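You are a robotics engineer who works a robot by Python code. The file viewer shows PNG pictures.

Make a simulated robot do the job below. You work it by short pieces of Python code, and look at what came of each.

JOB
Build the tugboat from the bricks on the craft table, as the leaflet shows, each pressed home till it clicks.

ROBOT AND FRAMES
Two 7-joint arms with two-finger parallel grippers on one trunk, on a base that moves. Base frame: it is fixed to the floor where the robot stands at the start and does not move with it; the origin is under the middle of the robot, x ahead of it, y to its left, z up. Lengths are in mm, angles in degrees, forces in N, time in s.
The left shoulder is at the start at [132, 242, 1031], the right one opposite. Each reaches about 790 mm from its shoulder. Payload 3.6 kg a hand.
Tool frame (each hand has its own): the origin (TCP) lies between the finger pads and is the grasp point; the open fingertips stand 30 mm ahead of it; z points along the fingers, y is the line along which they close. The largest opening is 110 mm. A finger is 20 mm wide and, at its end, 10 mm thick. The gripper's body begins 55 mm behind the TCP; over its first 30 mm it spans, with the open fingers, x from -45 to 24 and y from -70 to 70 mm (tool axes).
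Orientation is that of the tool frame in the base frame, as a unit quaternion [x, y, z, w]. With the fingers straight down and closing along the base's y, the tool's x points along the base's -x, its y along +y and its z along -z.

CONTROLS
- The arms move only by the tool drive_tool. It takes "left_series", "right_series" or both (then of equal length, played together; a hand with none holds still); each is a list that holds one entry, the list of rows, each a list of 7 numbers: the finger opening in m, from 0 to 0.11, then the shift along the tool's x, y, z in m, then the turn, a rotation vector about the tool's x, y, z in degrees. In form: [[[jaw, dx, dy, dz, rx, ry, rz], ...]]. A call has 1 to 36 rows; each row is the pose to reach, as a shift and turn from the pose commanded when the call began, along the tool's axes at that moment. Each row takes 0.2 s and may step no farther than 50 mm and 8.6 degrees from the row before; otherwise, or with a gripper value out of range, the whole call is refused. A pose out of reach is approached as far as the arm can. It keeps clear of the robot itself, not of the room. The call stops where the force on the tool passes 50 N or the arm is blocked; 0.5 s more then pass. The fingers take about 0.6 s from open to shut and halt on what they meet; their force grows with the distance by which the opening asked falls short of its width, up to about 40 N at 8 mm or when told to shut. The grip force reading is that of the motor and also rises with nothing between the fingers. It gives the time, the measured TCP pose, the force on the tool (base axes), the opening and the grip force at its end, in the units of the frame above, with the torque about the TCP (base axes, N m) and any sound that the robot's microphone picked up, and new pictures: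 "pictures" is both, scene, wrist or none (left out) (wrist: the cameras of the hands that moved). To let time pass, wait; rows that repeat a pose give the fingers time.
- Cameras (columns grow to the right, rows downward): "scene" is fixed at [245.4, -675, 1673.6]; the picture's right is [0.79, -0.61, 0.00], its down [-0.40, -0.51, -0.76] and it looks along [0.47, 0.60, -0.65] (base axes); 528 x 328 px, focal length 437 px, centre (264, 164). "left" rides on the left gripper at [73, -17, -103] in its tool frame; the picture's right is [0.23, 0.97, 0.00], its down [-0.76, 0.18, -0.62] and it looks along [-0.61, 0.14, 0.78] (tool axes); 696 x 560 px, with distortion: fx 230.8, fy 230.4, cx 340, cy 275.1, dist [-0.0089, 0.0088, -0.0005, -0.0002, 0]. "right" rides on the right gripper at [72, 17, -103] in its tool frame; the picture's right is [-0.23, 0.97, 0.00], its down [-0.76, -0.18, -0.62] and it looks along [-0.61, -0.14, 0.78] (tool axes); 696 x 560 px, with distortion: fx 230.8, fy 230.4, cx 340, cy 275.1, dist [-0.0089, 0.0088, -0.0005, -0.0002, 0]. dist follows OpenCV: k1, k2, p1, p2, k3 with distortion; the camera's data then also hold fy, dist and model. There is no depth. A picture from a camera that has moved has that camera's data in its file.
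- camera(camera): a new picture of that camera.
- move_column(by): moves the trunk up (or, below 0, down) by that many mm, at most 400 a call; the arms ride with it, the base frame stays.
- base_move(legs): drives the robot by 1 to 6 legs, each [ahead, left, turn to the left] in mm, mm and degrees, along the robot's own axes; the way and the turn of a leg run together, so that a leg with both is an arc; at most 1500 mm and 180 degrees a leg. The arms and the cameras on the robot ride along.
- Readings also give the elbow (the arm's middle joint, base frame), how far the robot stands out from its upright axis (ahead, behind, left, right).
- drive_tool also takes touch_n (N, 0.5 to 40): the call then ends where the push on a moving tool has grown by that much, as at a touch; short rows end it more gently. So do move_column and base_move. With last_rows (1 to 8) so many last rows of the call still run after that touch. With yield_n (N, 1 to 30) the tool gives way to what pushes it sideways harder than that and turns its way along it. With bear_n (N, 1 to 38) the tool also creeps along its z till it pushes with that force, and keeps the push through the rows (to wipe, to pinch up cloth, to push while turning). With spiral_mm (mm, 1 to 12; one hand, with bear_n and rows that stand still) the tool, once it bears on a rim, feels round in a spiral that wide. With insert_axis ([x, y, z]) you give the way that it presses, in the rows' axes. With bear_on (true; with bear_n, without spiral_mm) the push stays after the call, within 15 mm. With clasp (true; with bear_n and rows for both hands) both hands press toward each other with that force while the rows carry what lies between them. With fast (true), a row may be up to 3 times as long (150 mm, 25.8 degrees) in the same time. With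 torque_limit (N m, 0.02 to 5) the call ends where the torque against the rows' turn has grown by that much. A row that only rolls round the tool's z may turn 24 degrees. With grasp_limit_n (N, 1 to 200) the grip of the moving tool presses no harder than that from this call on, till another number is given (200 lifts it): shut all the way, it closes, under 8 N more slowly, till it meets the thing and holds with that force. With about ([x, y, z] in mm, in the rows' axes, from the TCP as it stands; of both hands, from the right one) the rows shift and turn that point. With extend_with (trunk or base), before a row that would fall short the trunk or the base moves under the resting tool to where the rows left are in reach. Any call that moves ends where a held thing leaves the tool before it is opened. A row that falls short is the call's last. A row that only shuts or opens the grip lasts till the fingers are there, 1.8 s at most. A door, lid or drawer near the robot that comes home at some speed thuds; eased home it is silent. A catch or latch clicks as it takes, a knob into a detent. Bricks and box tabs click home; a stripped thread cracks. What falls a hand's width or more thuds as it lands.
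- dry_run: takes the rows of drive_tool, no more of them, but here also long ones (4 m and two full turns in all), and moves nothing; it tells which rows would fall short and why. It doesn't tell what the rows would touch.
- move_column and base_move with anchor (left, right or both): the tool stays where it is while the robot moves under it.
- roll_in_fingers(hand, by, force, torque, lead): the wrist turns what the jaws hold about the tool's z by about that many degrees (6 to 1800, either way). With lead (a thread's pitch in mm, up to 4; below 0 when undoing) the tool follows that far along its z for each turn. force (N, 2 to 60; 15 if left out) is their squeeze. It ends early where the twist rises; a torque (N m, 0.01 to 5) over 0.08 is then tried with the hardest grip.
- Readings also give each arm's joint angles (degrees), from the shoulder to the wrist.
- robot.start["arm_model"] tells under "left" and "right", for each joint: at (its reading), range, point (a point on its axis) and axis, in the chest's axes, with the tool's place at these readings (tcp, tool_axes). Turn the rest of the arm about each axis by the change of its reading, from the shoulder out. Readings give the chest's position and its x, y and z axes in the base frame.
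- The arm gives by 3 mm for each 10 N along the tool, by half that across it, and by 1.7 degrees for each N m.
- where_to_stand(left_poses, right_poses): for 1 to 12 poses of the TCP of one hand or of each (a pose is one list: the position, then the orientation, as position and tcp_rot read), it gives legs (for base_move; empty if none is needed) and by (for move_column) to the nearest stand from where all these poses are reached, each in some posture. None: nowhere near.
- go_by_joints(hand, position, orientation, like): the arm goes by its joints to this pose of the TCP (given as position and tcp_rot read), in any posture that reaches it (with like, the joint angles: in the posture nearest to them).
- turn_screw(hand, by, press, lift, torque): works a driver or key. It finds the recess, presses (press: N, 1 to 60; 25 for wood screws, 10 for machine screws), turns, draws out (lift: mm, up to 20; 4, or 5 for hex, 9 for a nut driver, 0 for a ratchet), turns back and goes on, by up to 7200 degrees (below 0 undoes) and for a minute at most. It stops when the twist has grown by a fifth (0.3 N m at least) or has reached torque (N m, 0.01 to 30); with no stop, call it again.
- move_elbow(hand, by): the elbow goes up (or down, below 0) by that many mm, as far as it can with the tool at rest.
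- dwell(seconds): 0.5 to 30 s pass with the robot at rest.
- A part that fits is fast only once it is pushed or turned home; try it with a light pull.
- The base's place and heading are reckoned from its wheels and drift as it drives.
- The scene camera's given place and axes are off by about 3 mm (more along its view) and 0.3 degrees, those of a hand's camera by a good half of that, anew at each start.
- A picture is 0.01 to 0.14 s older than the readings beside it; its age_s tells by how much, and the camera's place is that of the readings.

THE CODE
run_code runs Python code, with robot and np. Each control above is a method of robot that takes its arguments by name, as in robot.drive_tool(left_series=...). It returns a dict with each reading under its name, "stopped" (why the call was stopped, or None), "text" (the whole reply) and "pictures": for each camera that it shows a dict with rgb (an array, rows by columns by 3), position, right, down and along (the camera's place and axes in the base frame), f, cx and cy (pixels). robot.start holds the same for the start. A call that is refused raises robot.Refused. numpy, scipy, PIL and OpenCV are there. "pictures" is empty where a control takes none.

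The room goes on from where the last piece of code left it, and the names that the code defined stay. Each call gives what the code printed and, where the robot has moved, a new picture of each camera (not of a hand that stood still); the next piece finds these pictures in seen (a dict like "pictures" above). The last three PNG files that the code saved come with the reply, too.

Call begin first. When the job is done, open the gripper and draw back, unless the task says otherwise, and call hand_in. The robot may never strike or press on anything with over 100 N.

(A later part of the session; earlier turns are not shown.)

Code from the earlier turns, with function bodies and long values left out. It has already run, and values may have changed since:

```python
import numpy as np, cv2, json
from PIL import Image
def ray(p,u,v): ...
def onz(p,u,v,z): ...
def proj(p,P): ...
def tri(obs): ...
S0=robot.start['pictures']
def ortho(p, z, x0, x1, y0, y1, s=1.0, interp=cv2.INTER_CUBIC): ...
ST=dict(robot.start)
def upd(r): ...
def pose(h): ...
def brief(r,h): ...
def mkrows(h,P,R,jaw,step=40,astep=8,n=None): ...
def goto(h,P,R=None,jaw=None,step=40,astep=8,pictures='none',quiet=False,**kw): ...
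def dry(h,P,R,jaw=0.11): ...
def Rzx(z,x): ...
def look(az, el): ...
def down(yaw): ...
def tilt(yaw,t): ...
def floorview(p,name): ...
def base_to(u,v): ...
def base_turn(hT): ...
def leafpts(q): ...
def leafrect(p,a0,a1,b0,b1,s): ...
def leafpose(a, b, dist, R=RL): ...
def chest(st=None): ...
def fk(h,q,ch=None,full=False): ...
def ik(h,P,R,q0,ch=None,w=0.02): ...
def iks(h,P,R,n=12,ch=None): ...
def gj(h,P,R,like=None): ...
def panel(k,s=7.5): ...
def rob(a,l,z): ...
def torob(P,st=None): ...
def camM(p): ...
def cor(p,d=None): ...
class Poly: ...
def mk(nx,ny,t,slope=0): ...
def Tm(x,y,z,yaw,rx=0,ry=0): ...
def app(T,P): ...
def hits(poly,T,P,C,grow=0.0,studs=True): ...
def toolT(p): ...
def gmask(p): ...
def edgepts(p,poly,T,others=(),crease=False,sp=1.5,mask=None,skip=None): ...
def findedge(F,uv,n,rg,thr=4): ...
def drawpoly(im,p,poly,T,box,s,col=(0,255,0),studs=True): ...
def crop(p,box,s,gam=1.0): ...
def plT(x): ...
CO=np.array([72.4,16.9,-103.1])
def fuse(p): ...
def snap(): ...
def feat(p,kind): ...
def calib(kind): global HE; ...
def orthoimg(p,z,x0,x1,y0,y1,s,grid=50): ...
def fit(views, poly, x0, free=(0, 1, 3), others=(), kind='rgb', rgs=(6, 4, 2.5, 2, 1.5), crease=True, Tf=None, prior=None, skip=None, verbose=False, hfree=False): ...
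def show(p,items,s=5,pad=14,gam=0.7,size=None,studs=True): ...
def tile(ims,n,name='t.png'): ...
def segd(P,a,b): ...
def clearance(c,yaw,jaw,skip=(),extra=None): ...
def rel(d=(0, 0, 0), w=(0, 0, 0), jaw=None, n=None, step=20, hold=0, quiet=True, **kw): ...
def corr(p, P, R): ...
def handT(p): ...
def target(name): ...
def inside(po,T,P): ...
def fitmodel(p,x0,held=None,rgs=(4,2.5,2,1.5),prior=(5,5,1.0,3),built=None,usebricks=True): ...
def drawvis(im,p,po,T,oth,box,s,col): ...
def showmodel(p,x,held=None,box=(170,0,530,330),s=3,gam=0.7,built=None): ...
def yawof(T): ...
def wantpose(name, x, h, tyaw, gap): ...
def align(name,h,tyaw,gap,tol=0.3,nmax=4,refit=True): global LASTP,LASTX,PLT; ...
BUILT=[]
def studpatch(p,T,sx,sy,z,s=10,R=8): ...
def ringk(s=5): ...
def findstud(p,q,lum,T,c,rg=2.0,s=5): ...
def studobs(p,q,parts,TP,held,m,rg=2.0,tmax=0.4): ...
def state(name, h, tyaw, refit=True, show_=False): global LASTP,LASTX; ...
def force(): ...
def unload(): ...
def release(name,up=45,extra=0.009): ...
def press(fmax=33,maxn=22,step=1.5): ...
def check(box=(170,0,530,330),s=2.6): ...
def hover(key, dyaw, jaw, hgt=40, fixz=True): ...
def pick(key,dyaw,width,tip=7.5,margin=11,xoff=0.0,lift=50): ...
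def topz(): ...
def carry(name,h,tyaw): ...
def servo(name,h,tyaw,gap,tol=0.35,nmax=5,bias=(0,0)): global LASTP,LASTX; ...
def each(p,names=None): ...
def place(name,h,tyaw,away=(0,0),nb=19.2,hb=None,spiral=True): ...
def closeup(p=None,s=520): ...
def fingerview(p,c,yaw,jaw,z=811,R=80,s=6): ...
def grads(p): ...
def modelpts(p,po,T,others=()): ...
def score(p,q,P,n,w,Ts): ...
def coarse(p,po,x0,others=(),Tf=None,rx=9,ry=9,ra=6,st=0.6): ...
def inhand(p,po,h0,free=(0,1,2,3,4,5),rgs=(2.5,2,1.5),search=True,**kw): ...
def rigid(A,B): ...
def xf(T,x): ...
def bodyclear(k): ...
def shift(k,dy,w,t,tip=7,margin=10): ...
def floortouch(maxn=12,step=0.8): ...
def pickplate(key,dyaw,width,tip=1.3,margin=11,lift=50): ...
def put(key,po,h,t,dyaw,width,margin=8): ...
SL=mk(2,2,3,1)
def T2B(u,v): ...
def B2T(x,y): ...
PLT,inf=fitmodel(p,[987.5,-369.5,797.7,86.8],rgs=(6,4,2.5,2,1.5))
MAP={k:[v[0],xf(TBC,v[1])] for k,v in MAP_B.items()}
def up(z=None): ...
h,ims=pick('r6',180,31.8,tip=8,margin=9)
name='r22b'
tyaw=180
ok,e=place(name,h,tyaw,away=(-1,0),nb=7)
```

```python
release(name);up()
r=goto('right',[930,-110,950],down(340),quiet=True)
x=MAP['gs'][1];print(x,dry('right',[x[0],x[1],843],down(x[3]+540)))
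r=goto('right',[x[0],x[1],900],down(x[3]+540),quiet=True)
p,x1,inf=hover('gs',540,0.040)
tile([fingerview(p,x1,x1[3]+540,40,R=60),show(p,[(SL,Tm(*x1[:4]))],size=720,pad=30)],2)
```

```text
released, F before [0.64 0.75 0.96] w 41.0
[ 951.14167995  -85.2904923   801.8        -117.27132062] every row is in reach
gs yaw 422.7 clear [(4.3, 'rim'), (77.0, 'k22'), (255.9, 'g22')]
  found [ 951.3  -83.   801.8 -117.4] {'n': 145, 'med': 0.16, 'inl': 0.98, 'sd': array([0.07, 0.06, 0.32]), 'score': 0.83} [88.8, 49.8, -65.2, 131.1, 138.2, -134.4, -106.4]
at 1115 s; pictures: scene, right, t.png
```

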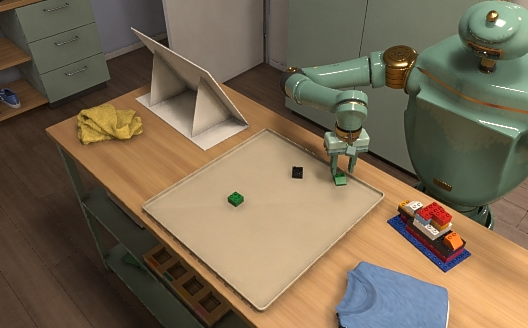

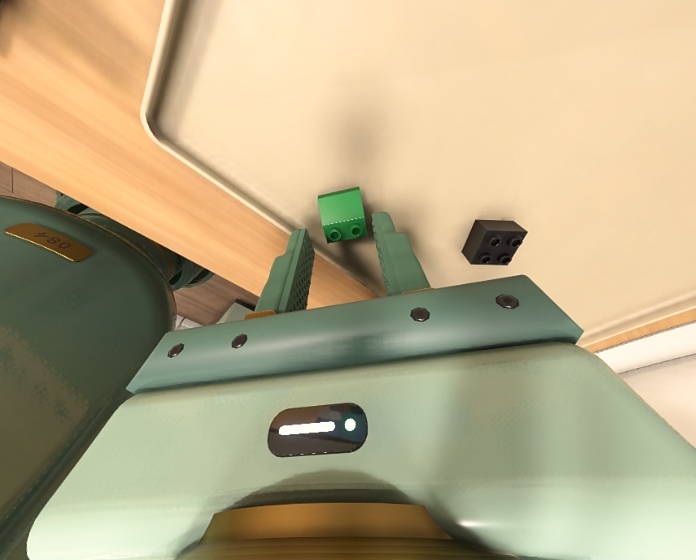

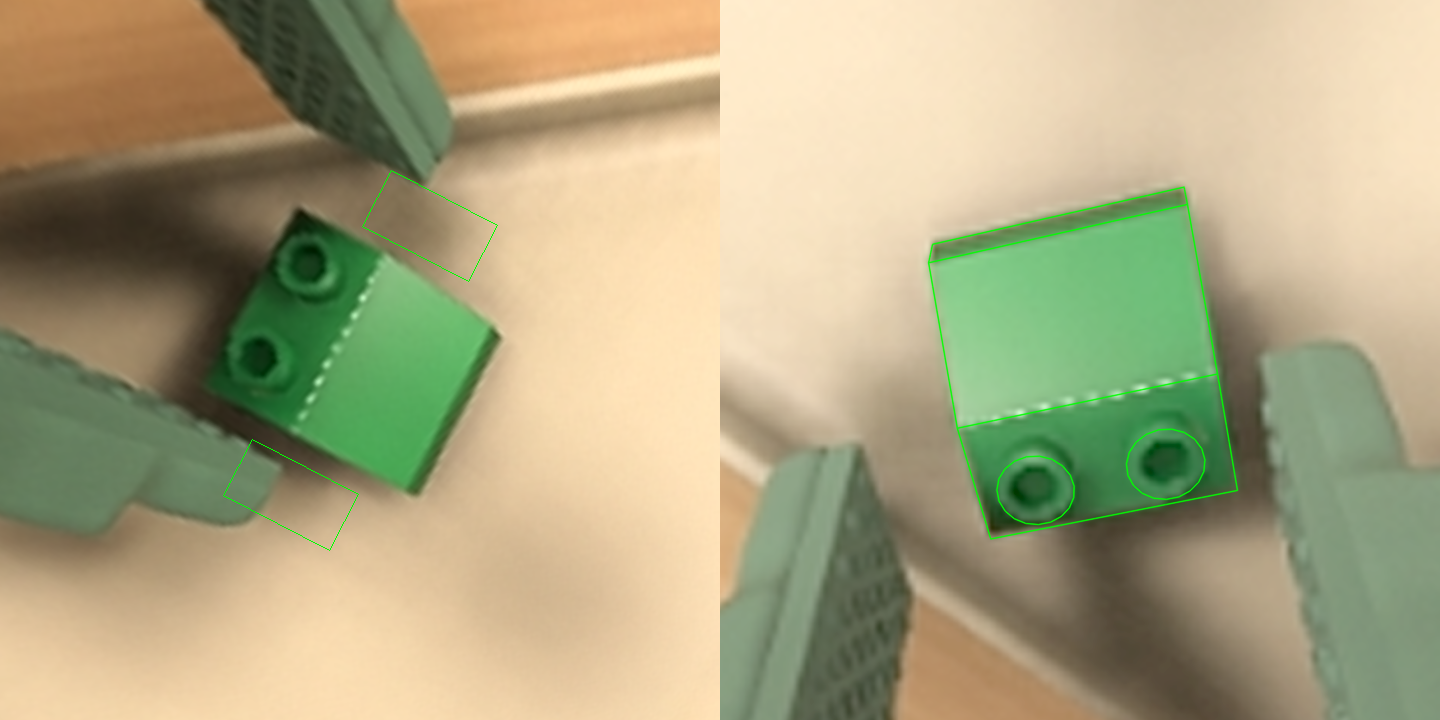

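```python
h,ims=pick('gs',540,31.8,tip=8,margin=9,xoff=-0.5)
tile(ims,2)
assert abs(h[0]+0.5)<1.6 and abs(h[2]+40.4)<1.6
r=goto('right',[920,-130,965],down(340),quiet=True)
name='gslope';tyaw=180
ok,e=place(name,h,tyaw,away=(1,0),nb=13,hb=np.array([-0.6,0,0.7,0,0,0]))
if ok: press(fmax=12)
ims.append(closeup());tile(ims,3)
```

```text
gs yaw 422.6 clear [(3.5, 'rim'), (75.2, 'k22'), (254.7, 'g22')]
  found [ 950.7  -82.8  801.8 -117.5] {'n': 147, 'med': 0.17, 'inl': 0.95, 'sd': array([0.07, 0.06, 0.32]), 'score': 0.82} [88.2, 50.5, -64.6, 131.9, 137.5, -133.8, -106.3]
  fine [ 951.7  -82.9  802.  -117.8] 0.97 [-1.  -0.4 -2.7] [ 0.1 -0.1 -0.3]
  grip 30.6 40.3 [0.3, 0.6, 0.0]
  in hand [  -0.52   -0.3   -40.8  -180.      0.     -1.87] {'n': 119, 'med': 0.19, 'inl': 0.99, 'sd': array([0.18, 0.13, 0.36, 0.31, 0.49]), 'score': 0.79}
  over seat [138.0, -0.1, -100.5, 95.2, 148.6, -93.6, 39.4]
  plate [ 986.8 -365.6  799.    86. ] 716 15 0.87 [0.07 0.05 0.22] err [  1.27   3.31 -18.07] w [ 0.01  0.06 -0.02]
  plate [ 986.6 -365.8  798.    86. ] 917 13 0.9 [0.07 0.05 0.17] err [-0.02 -0.16  0.38] w [0.04 0.05 0.01]
  plate [ 986.6 -365.8  798.1   86. ] 912 12 0.89 [0.07 0.05 0.17] err [ -0.02  -0.36 -14.62] w [ 0.04  0.04 -0.01]
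  plate [ 986.7 -365.3  797.6   86. ] 790 10 0.89 [0.07 0.05 0.16] err [ 0.03 -0.36 -0.42] w [0.02 0.19 0.  ]
  plate [ 986.7 -365.3  797.6   86. ] 787 11 0.89 [0.07 0.05 0.16] err [-0.04 -1.94 -1.2 ] w [0.02 0.18 0.01]
  plate [ 986.8 -366.4  798.    86.1] 971 14 0.9 [0.06 0.04 0.14] err [0.31 0.22 0.31] w [-0.17 -0.33  0.07]
   SOUND [('heard', 'click')]
  press 932.3:0 931.9:0 931.5:3 929.8:6 929.4:10 927.3:10 927.2:11 927.2:13 F [0.08, 1.88, 13.29] T [-0.01, -0.07, 0.0] CLICK
  off seat [-0.71 -0.09 -1.4 ] yaw -0.23 tilt [-0.6 -0.3] | hand [  -0.51   -0.27  -40.96 -180.11   -0.01   -0.51] (117, 0.95) | plate [ 986.4 -366.7  798.1   86. ] 0.9 12 | F [0.24, 2.27, 13.58]
  press 927.1:18 F [0.4, 2.71, 18.46] T [-0.04, -0.07, 0.02] no click
at 1141 s; pictures: scene, right, t.png
```

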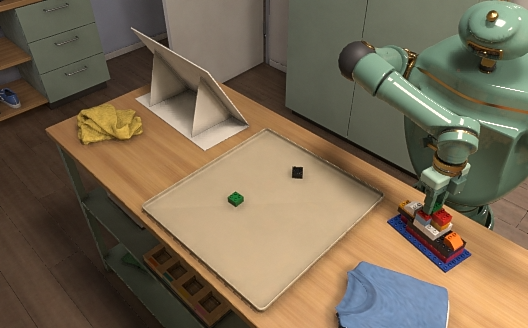

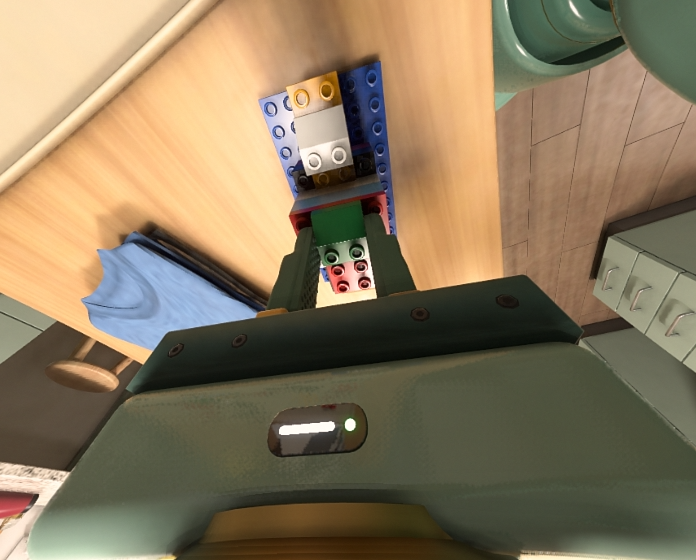

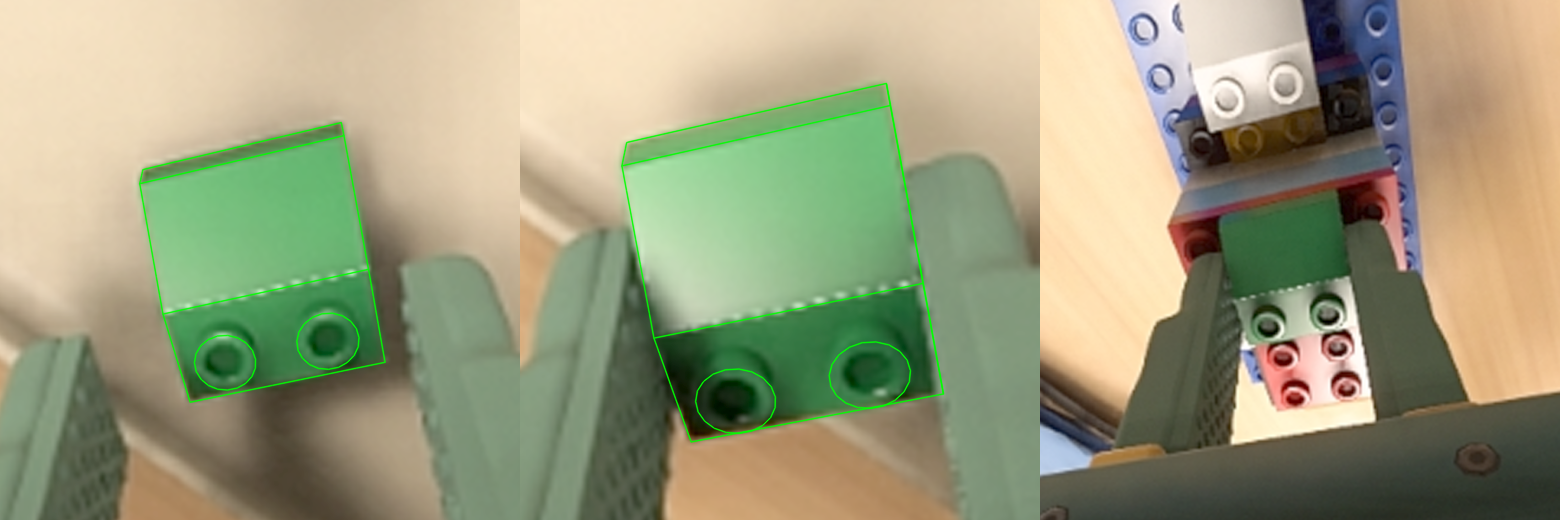

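```python
release(name);up()
r=goto('right',[900,-100,960],down(240),quiet=True)
h,ims=pick('k22',180,31.8,tip=8,margin=11)
tile(ims,2)
assert abs(h[0])<1.6 and abs(h[2]+40.4)<1.6
name='k22';tyaw=180
ok,e=place(name,h,tyaw,away=(-1,0),nb=7)
if ok: press(fmax=12)
ims.append(closeup());tile(ims,3)
```

```text
released, F before [-0.05 -0.52  0.52] w 41.6
k22 yaw 227.9 clear [(70.8, 'rim'), (158.3, 'g22')]
  found [871.4  13.2 801.8  47.7] {'n': 143, 'med': 0.17, 'inl': 0.86, 'sd': array([0.09, 0.09, 0.32]), 'score': 0.76} [134.0, 61.9, -119.7, 116.4, 127.3, -95.7, 39.3]
  fine [870.7  14.  801.8  47.7] 0.94 [-0.2 -0.4 -4. ] [-0.1  0.1 -0.1]
  grip 30.5 40.0 [-0.8, -0.2, 2.4]
  in hand [  -0.24   -0.4   -40.96 -179.52    0.     -0.17] {'n': 94, 'med': 0.06, 'inl': 1.0, 'sd': array([0.17, 0.11, 0.34, 0.29, 0.26]), 'score': 0.88}
  over seat [137.9, -5.5, -99.2, 88.1, 150.4, -96.2, 39.8]
  plate [ 986.7 -365.7  797.3   86.2] 1118 20 0.81 [0.04 0.04 0.16] err [ -1.99  -2.32 -16.65] w [ 0.07 -0.1   0.04]
  plate [ 986.4 -365.9  798.4   86.1] 1233 21 0.79 [0.04 0.03 0.15] err [-0.61  1.    0.77] w [-0.11 -0.18  0.03]
  plate [ 987.3 -365.2  797.6   86.1] 1240 20 0.82 [0.04 0.03 0.14] err [ 0.32 -0.19  0.36] w [-0.08 -0.11  0.03]
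  plate [ 987.3 -365.2  797.5   86.2] 1237 19 0.83 [0.04 0.03 0.15] err [ 0.28  0.08 -8.65] w [-0.09 -0.1   0.04]
  plate [ 986.6 -365.4  797.4   86.1] 1257 20 0.79 [0.04 0.03 0.14] err [-0.46  0.09 -1.19] w [-0.01 -0.22  0.04]
  plate [ 987.  -366.7  797.4   86.2] 1059 18 0.79 [0.04 0.03 0.14] err [ 0.21 -0.02  0.03] w [-0.43  0.23  0.03]
  plate [ 987.  -366.7  797.5   86.2] 1056 18 0.79 [0.04 0.03 0.14] err [ 0.35  1.57 -0.68] w [-0.42  0.23  0.04]
  plate [ 987.2 -365.8  797.9   86.1] 1235 18 0.81 [0.04 0.03 0.14] err [ 0.56 -0.12 -0.09] w [-0.1  -0.04  0.05]
  plate [ 987.2 -365.8  797.9   86.1] 1237 19 0.82 [0.04 0.03 0.14] err [ 0.49 -0.07 -0.04] w [-0.1  -0.04  0.05]
  plate [ 987.  -365.2  797.6   86.1] 1236 20 0.79 [0.04 0.03 0.15] err [-0.53  0.12 -0.41] w [-0.17 -0.13  0.04]
  plate [ 986.5 -366.9  797.9   86.1] 1221 20 0.81 [0.04 0.03 0.14] err [0.04 0.13 0.67] w [0.56 0.07 0.05]
   SOUND [('heard', 'click')]
  press 945.0:0 944.7:3 944.7:7 944.6:11 944.6:15 944.6:18 941.0:11 F [-0.16, 1.01, 10.74] T [0.09, -0.06, -0.03] CLICK
  off seat [-0.78 -0.12 -0.81] yaw 0.09 tilt [0.5 0. ] | hand [  -0.37   -0.4   -40.83 -179.63    0.03   -0.13] (81, 0.81) | plate [ 987.5 -365.7  798.    86. ] 0.81 19 | F [0.24, 1.11, 10.05]
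  press 940.9:15 F [0.42, 1.51, 15.26] T [0.13, -0.03, -0.03] no click
at 1176 s; pictures: scene, right, t.png
```

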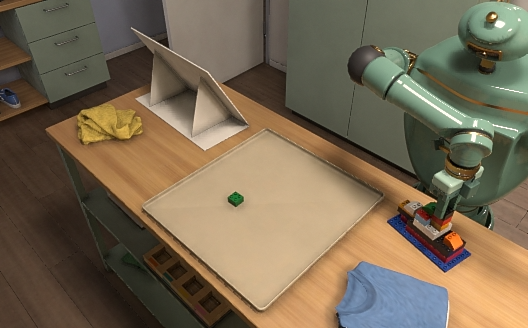

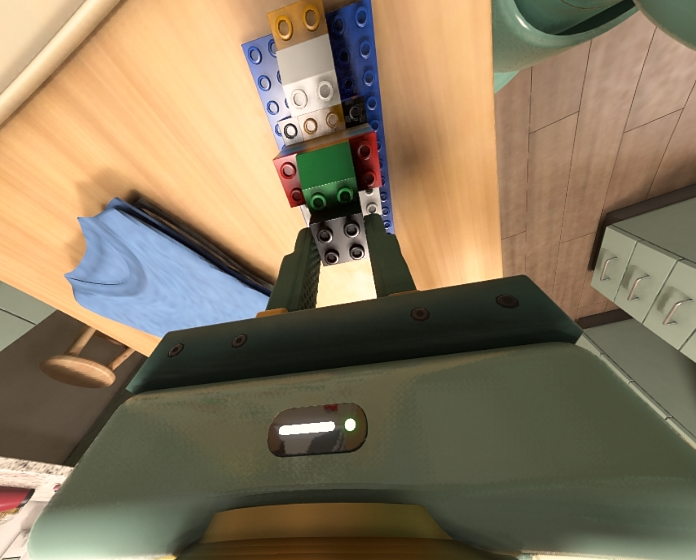

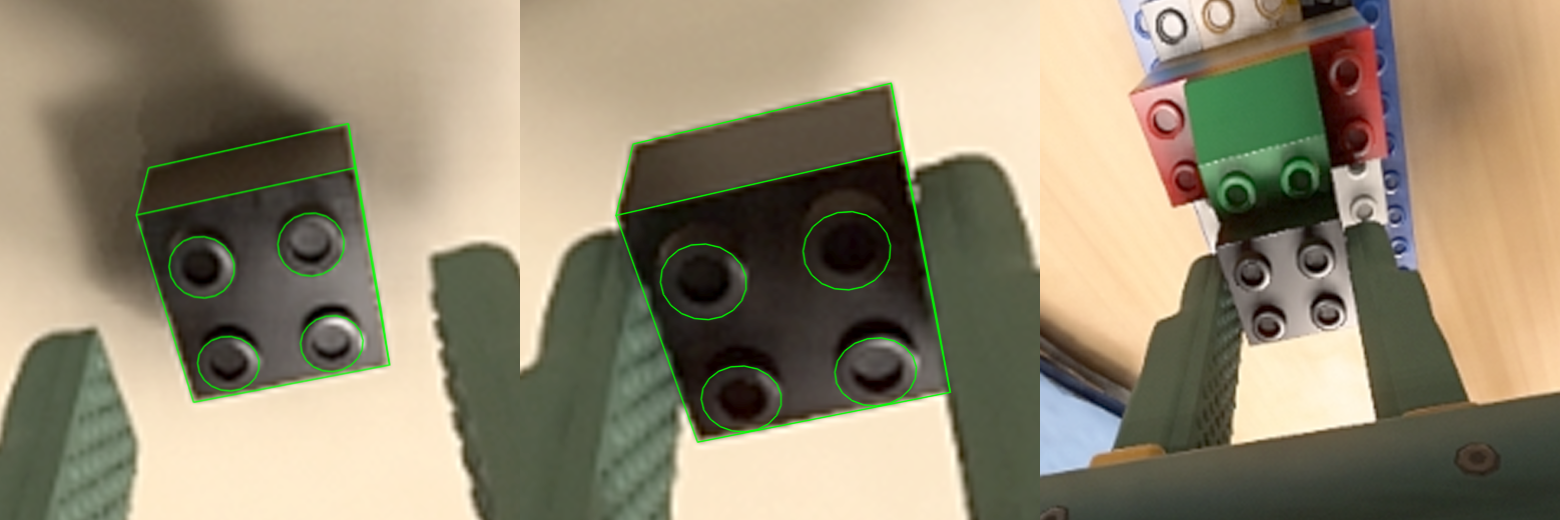

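```python
release(name);up(985)
r=goto('right',[PLT[0],PLT[1]-25,990],down(266),jaw=0.11,quiet=True);pa=snap();xa,inf=fitmodel(pa,PLT);print(xa,inf)
r=goto('right',[900,PLT[1],985],down(356),quiet=True)
r=goto('right',[895,PLT[1],920],down(356),quiet=True);pb=snap();xb,inf=fitmodel(pb,PLT);print(xb,inf)
r=goto('right',[895,PLT[1],990],quiet=True)
Image.fromarray(np.hstack([crop(pa,(230,20,450,300),3.6,0.7),showmodel(pa,xa,box=(230,20,450,300),s=3.6)])).save('a.png')
Image.fromarray(np.hstack([crop(pb,(230,170,460,330),3.8,0.6)[::-1,::-1],showmodel(pb,xb,box=(230,170,460,330),s=3.8,gam=0.6)[::-1,::-1]])).save('b.png')
```

```text
released, F before [0.64 0.44 0.69] w 41.7
[ 987.25439444 -366.40466522  797.74918019   86.08278906] {'ns': 23, 'smed': [-0.33, 0.21], 'n': 1408, 'npl': 219, 'med': 0.23, 'inl': 0.77, 'sd': array([0.03, 0.04, 0.15, 0.03])}
[ 987.14500374 -366.63110037  798.48692899   86.15718052] {'ns': 0, 'smed': None, 'n': 556, 'npl': 92, 'med': 0.33, 'inl': 0.73, 'sd': array([0.23, 0.14, 0.31, 0.1 ])}
at 1187 s; pictures: scene, right, a.png, b.png
```

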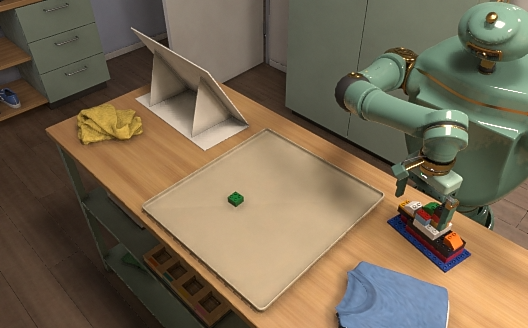

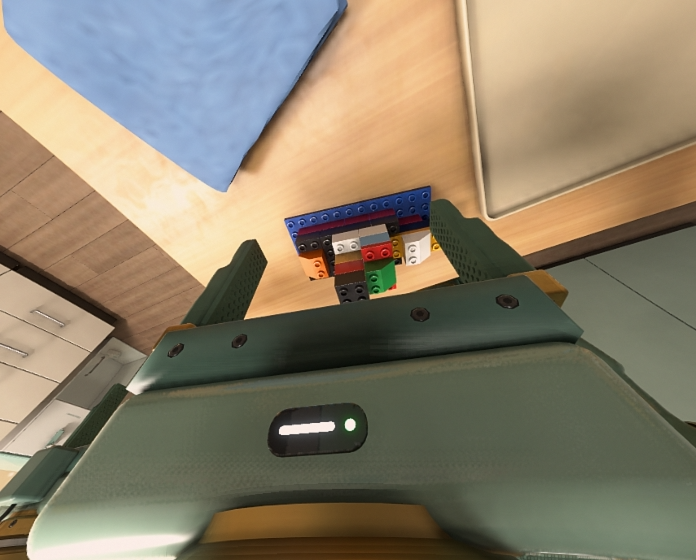

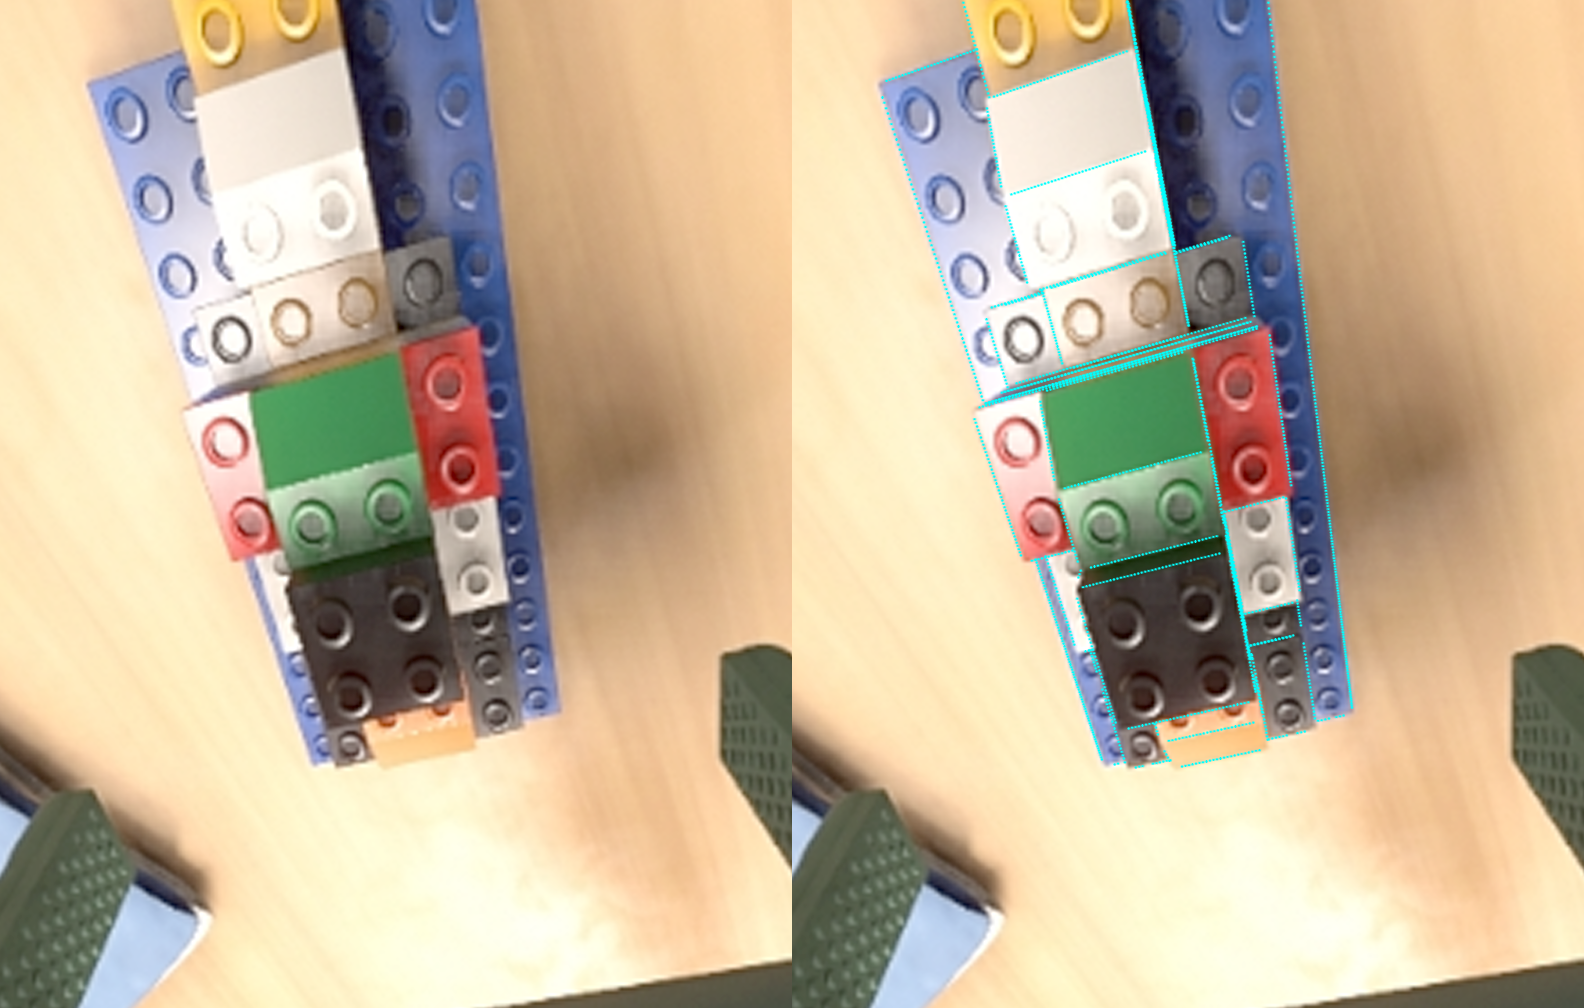

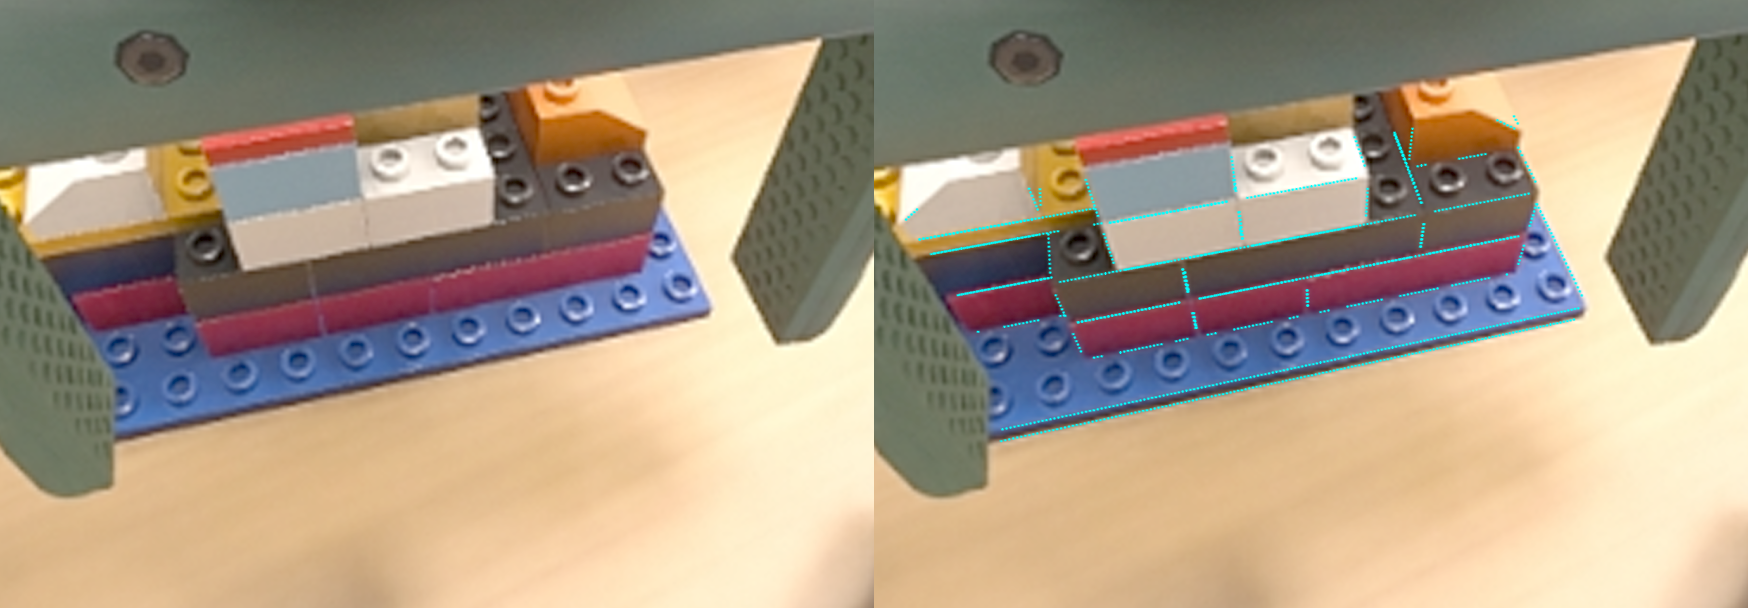

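```python
r=goto('right',[900,-200,1010],down(275),quiet=True)
r=goto('right',[930,-150,1010],down(205),quiet=True)
r0=np.array(ST['robot x, y, heading'])
r=upd(robot.base_move(legs=[[-170,0,0]]));print(r['stopped'],r['robot x, y, heading'],r['stands out'])
R=tilt(203,30);c=np.array([PLT[0]+175,PLT[1]+72,985]);P=c-R.apply(CO);print(P,dry('right',P,R))
r=goto('right',[P[0],P[1],1010],R);r=goto('right',P,R);pc=snap()
print(r['right_position'])
xc,inf=fitmodel(pc,PLT,rgs=(8,6,4,2.5,2,1.5));print(xc,inf)
uv=proj(cor(pc),app(Tm(*PLT),np.array([0,0,45.])));b=(uv[0]-125,uv[1]-105,uv[0]+125,uv[1]+105)
Image.fromarray(np.hstack([crop(pc,b,3.4,0.65)[::-1,::-1][:700],panel(11)[:700]])).save('t.png')
```

```text
None [1561.8, -193.1, -171.3] [506.0, 291.0, 618.0, 465.0]
[1049.70460634 -324.00455653  931.91278087] every row is in reach
right t 1195.1 pos [1048.0, -323.9, 1010.7] q [0.947, 0.192, -0.251, 0.051] F [-0.1, -0.6, 0.2] w 109.8 gf 0.0 stop None
right t 1196.0 pos [1048.0, -324.5, 931.1] q [0.946, 0.193, -0.256, 0.051] F [-0.4, 0.2, 0.3] w 109.8 gf 0.1 stop None
[1048.0, -324.5, 931.1]
[ 985.74162691 -365.76442142  798.04392718   86.08657705] {'ns': 0, 'smed': None, 'n': 1168, 'npl': 133, 'med': 0.26, 'inl': 0.87, 'sd': array([0.11, 0.06, 0.11, 0.05])}
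at 1196 s; pictures: scene, right, left, t.png
```

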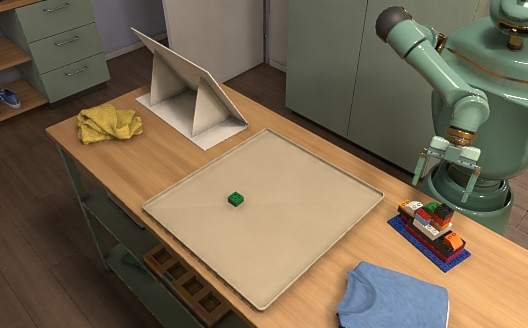

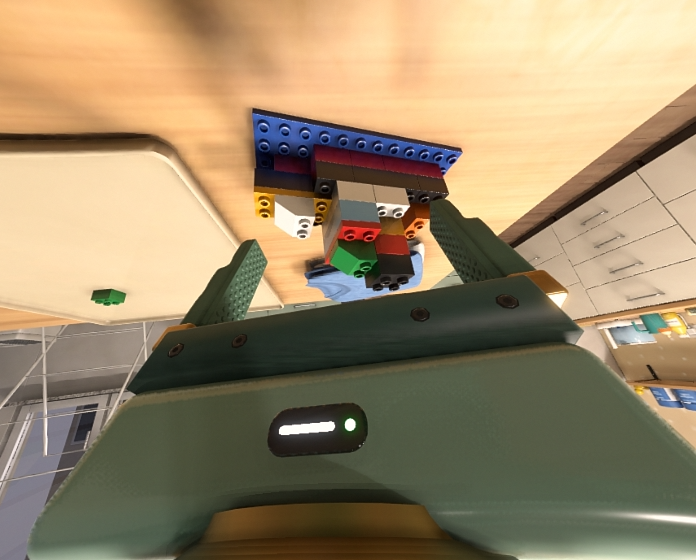

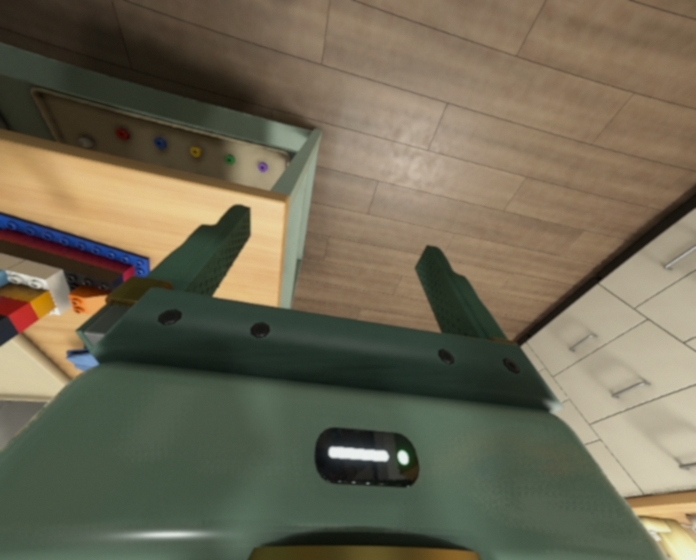

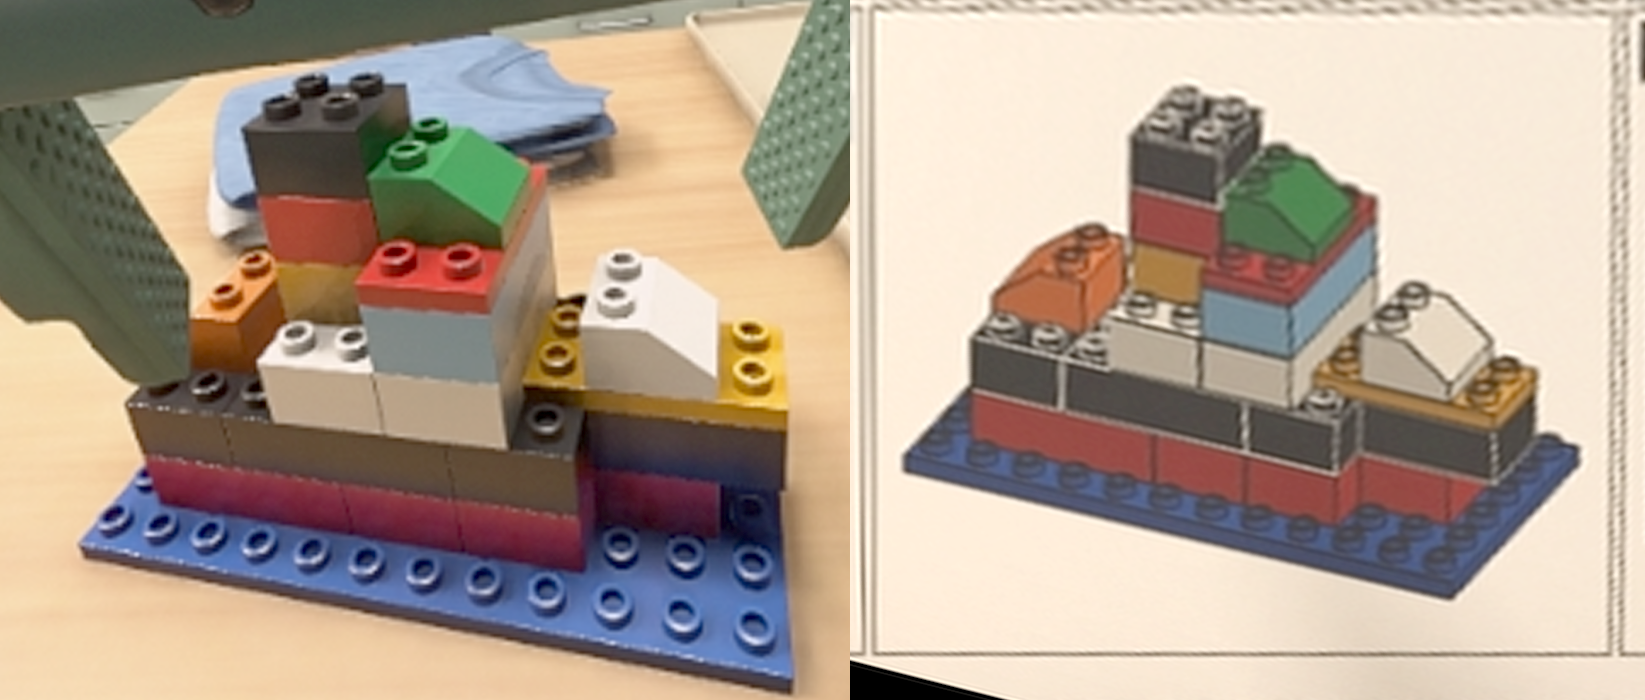

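```python
r=goto('right',pose('right')[0]+[20,20,90],quiet=True)
r=goto('right',[1090,-100,1040],down(200),jaw=0.11)
r=upd(robot.dwell(seconds=2));print(r['left_position'],r['right_position'],r['left_gripper_width'],r['right_gripper_width'],r.get('heard'),len(BUILT))
s1=robot.camera(camera='scene')['pictures']['scene']
Image.fromarray(np.hstack([cv2.resize(S0['scene']['rgb'],None,fx=1.6,fy=1.6,interpolation=cv2.INTER_CUBIC),cv2.resize(s1['rgb'],None,fx=1.6,fy=1.6,interpolation=cv2.INTER_CUBIC)])).save('t.png')
```

```text
right t 1199.2 pos [1090.2, -98.7, 1038.6] q [0.985, 0.175, 0.0, 0.0] F [0.6, -0.3, 0.1] w 109.8 gf 0.0 stop None
[1218.0, -668.6, 960.5] [1090.3, -98.3, 1038.1] 110.1 109.8 None 21
at 1201 s; pictures: scene, right, t.png
```

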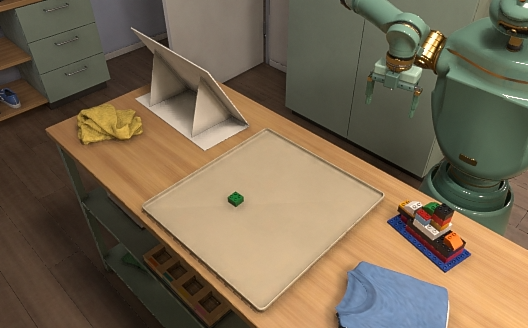

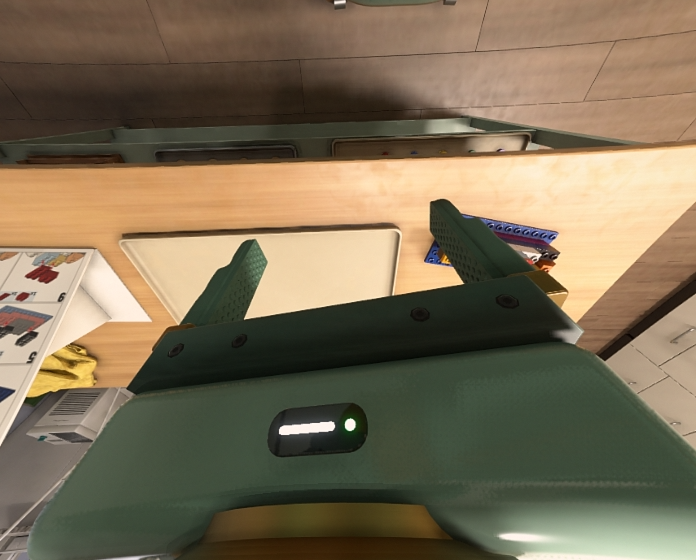

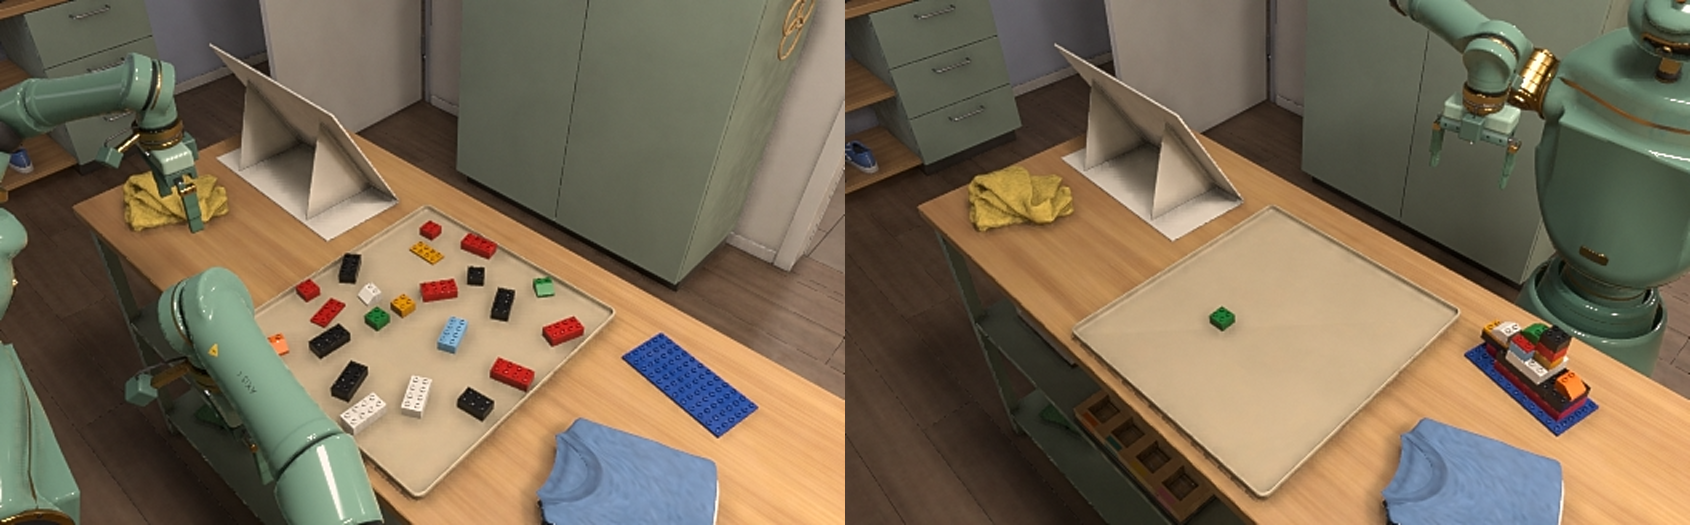

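Request:
hand_in()

```text
Handed in.
```

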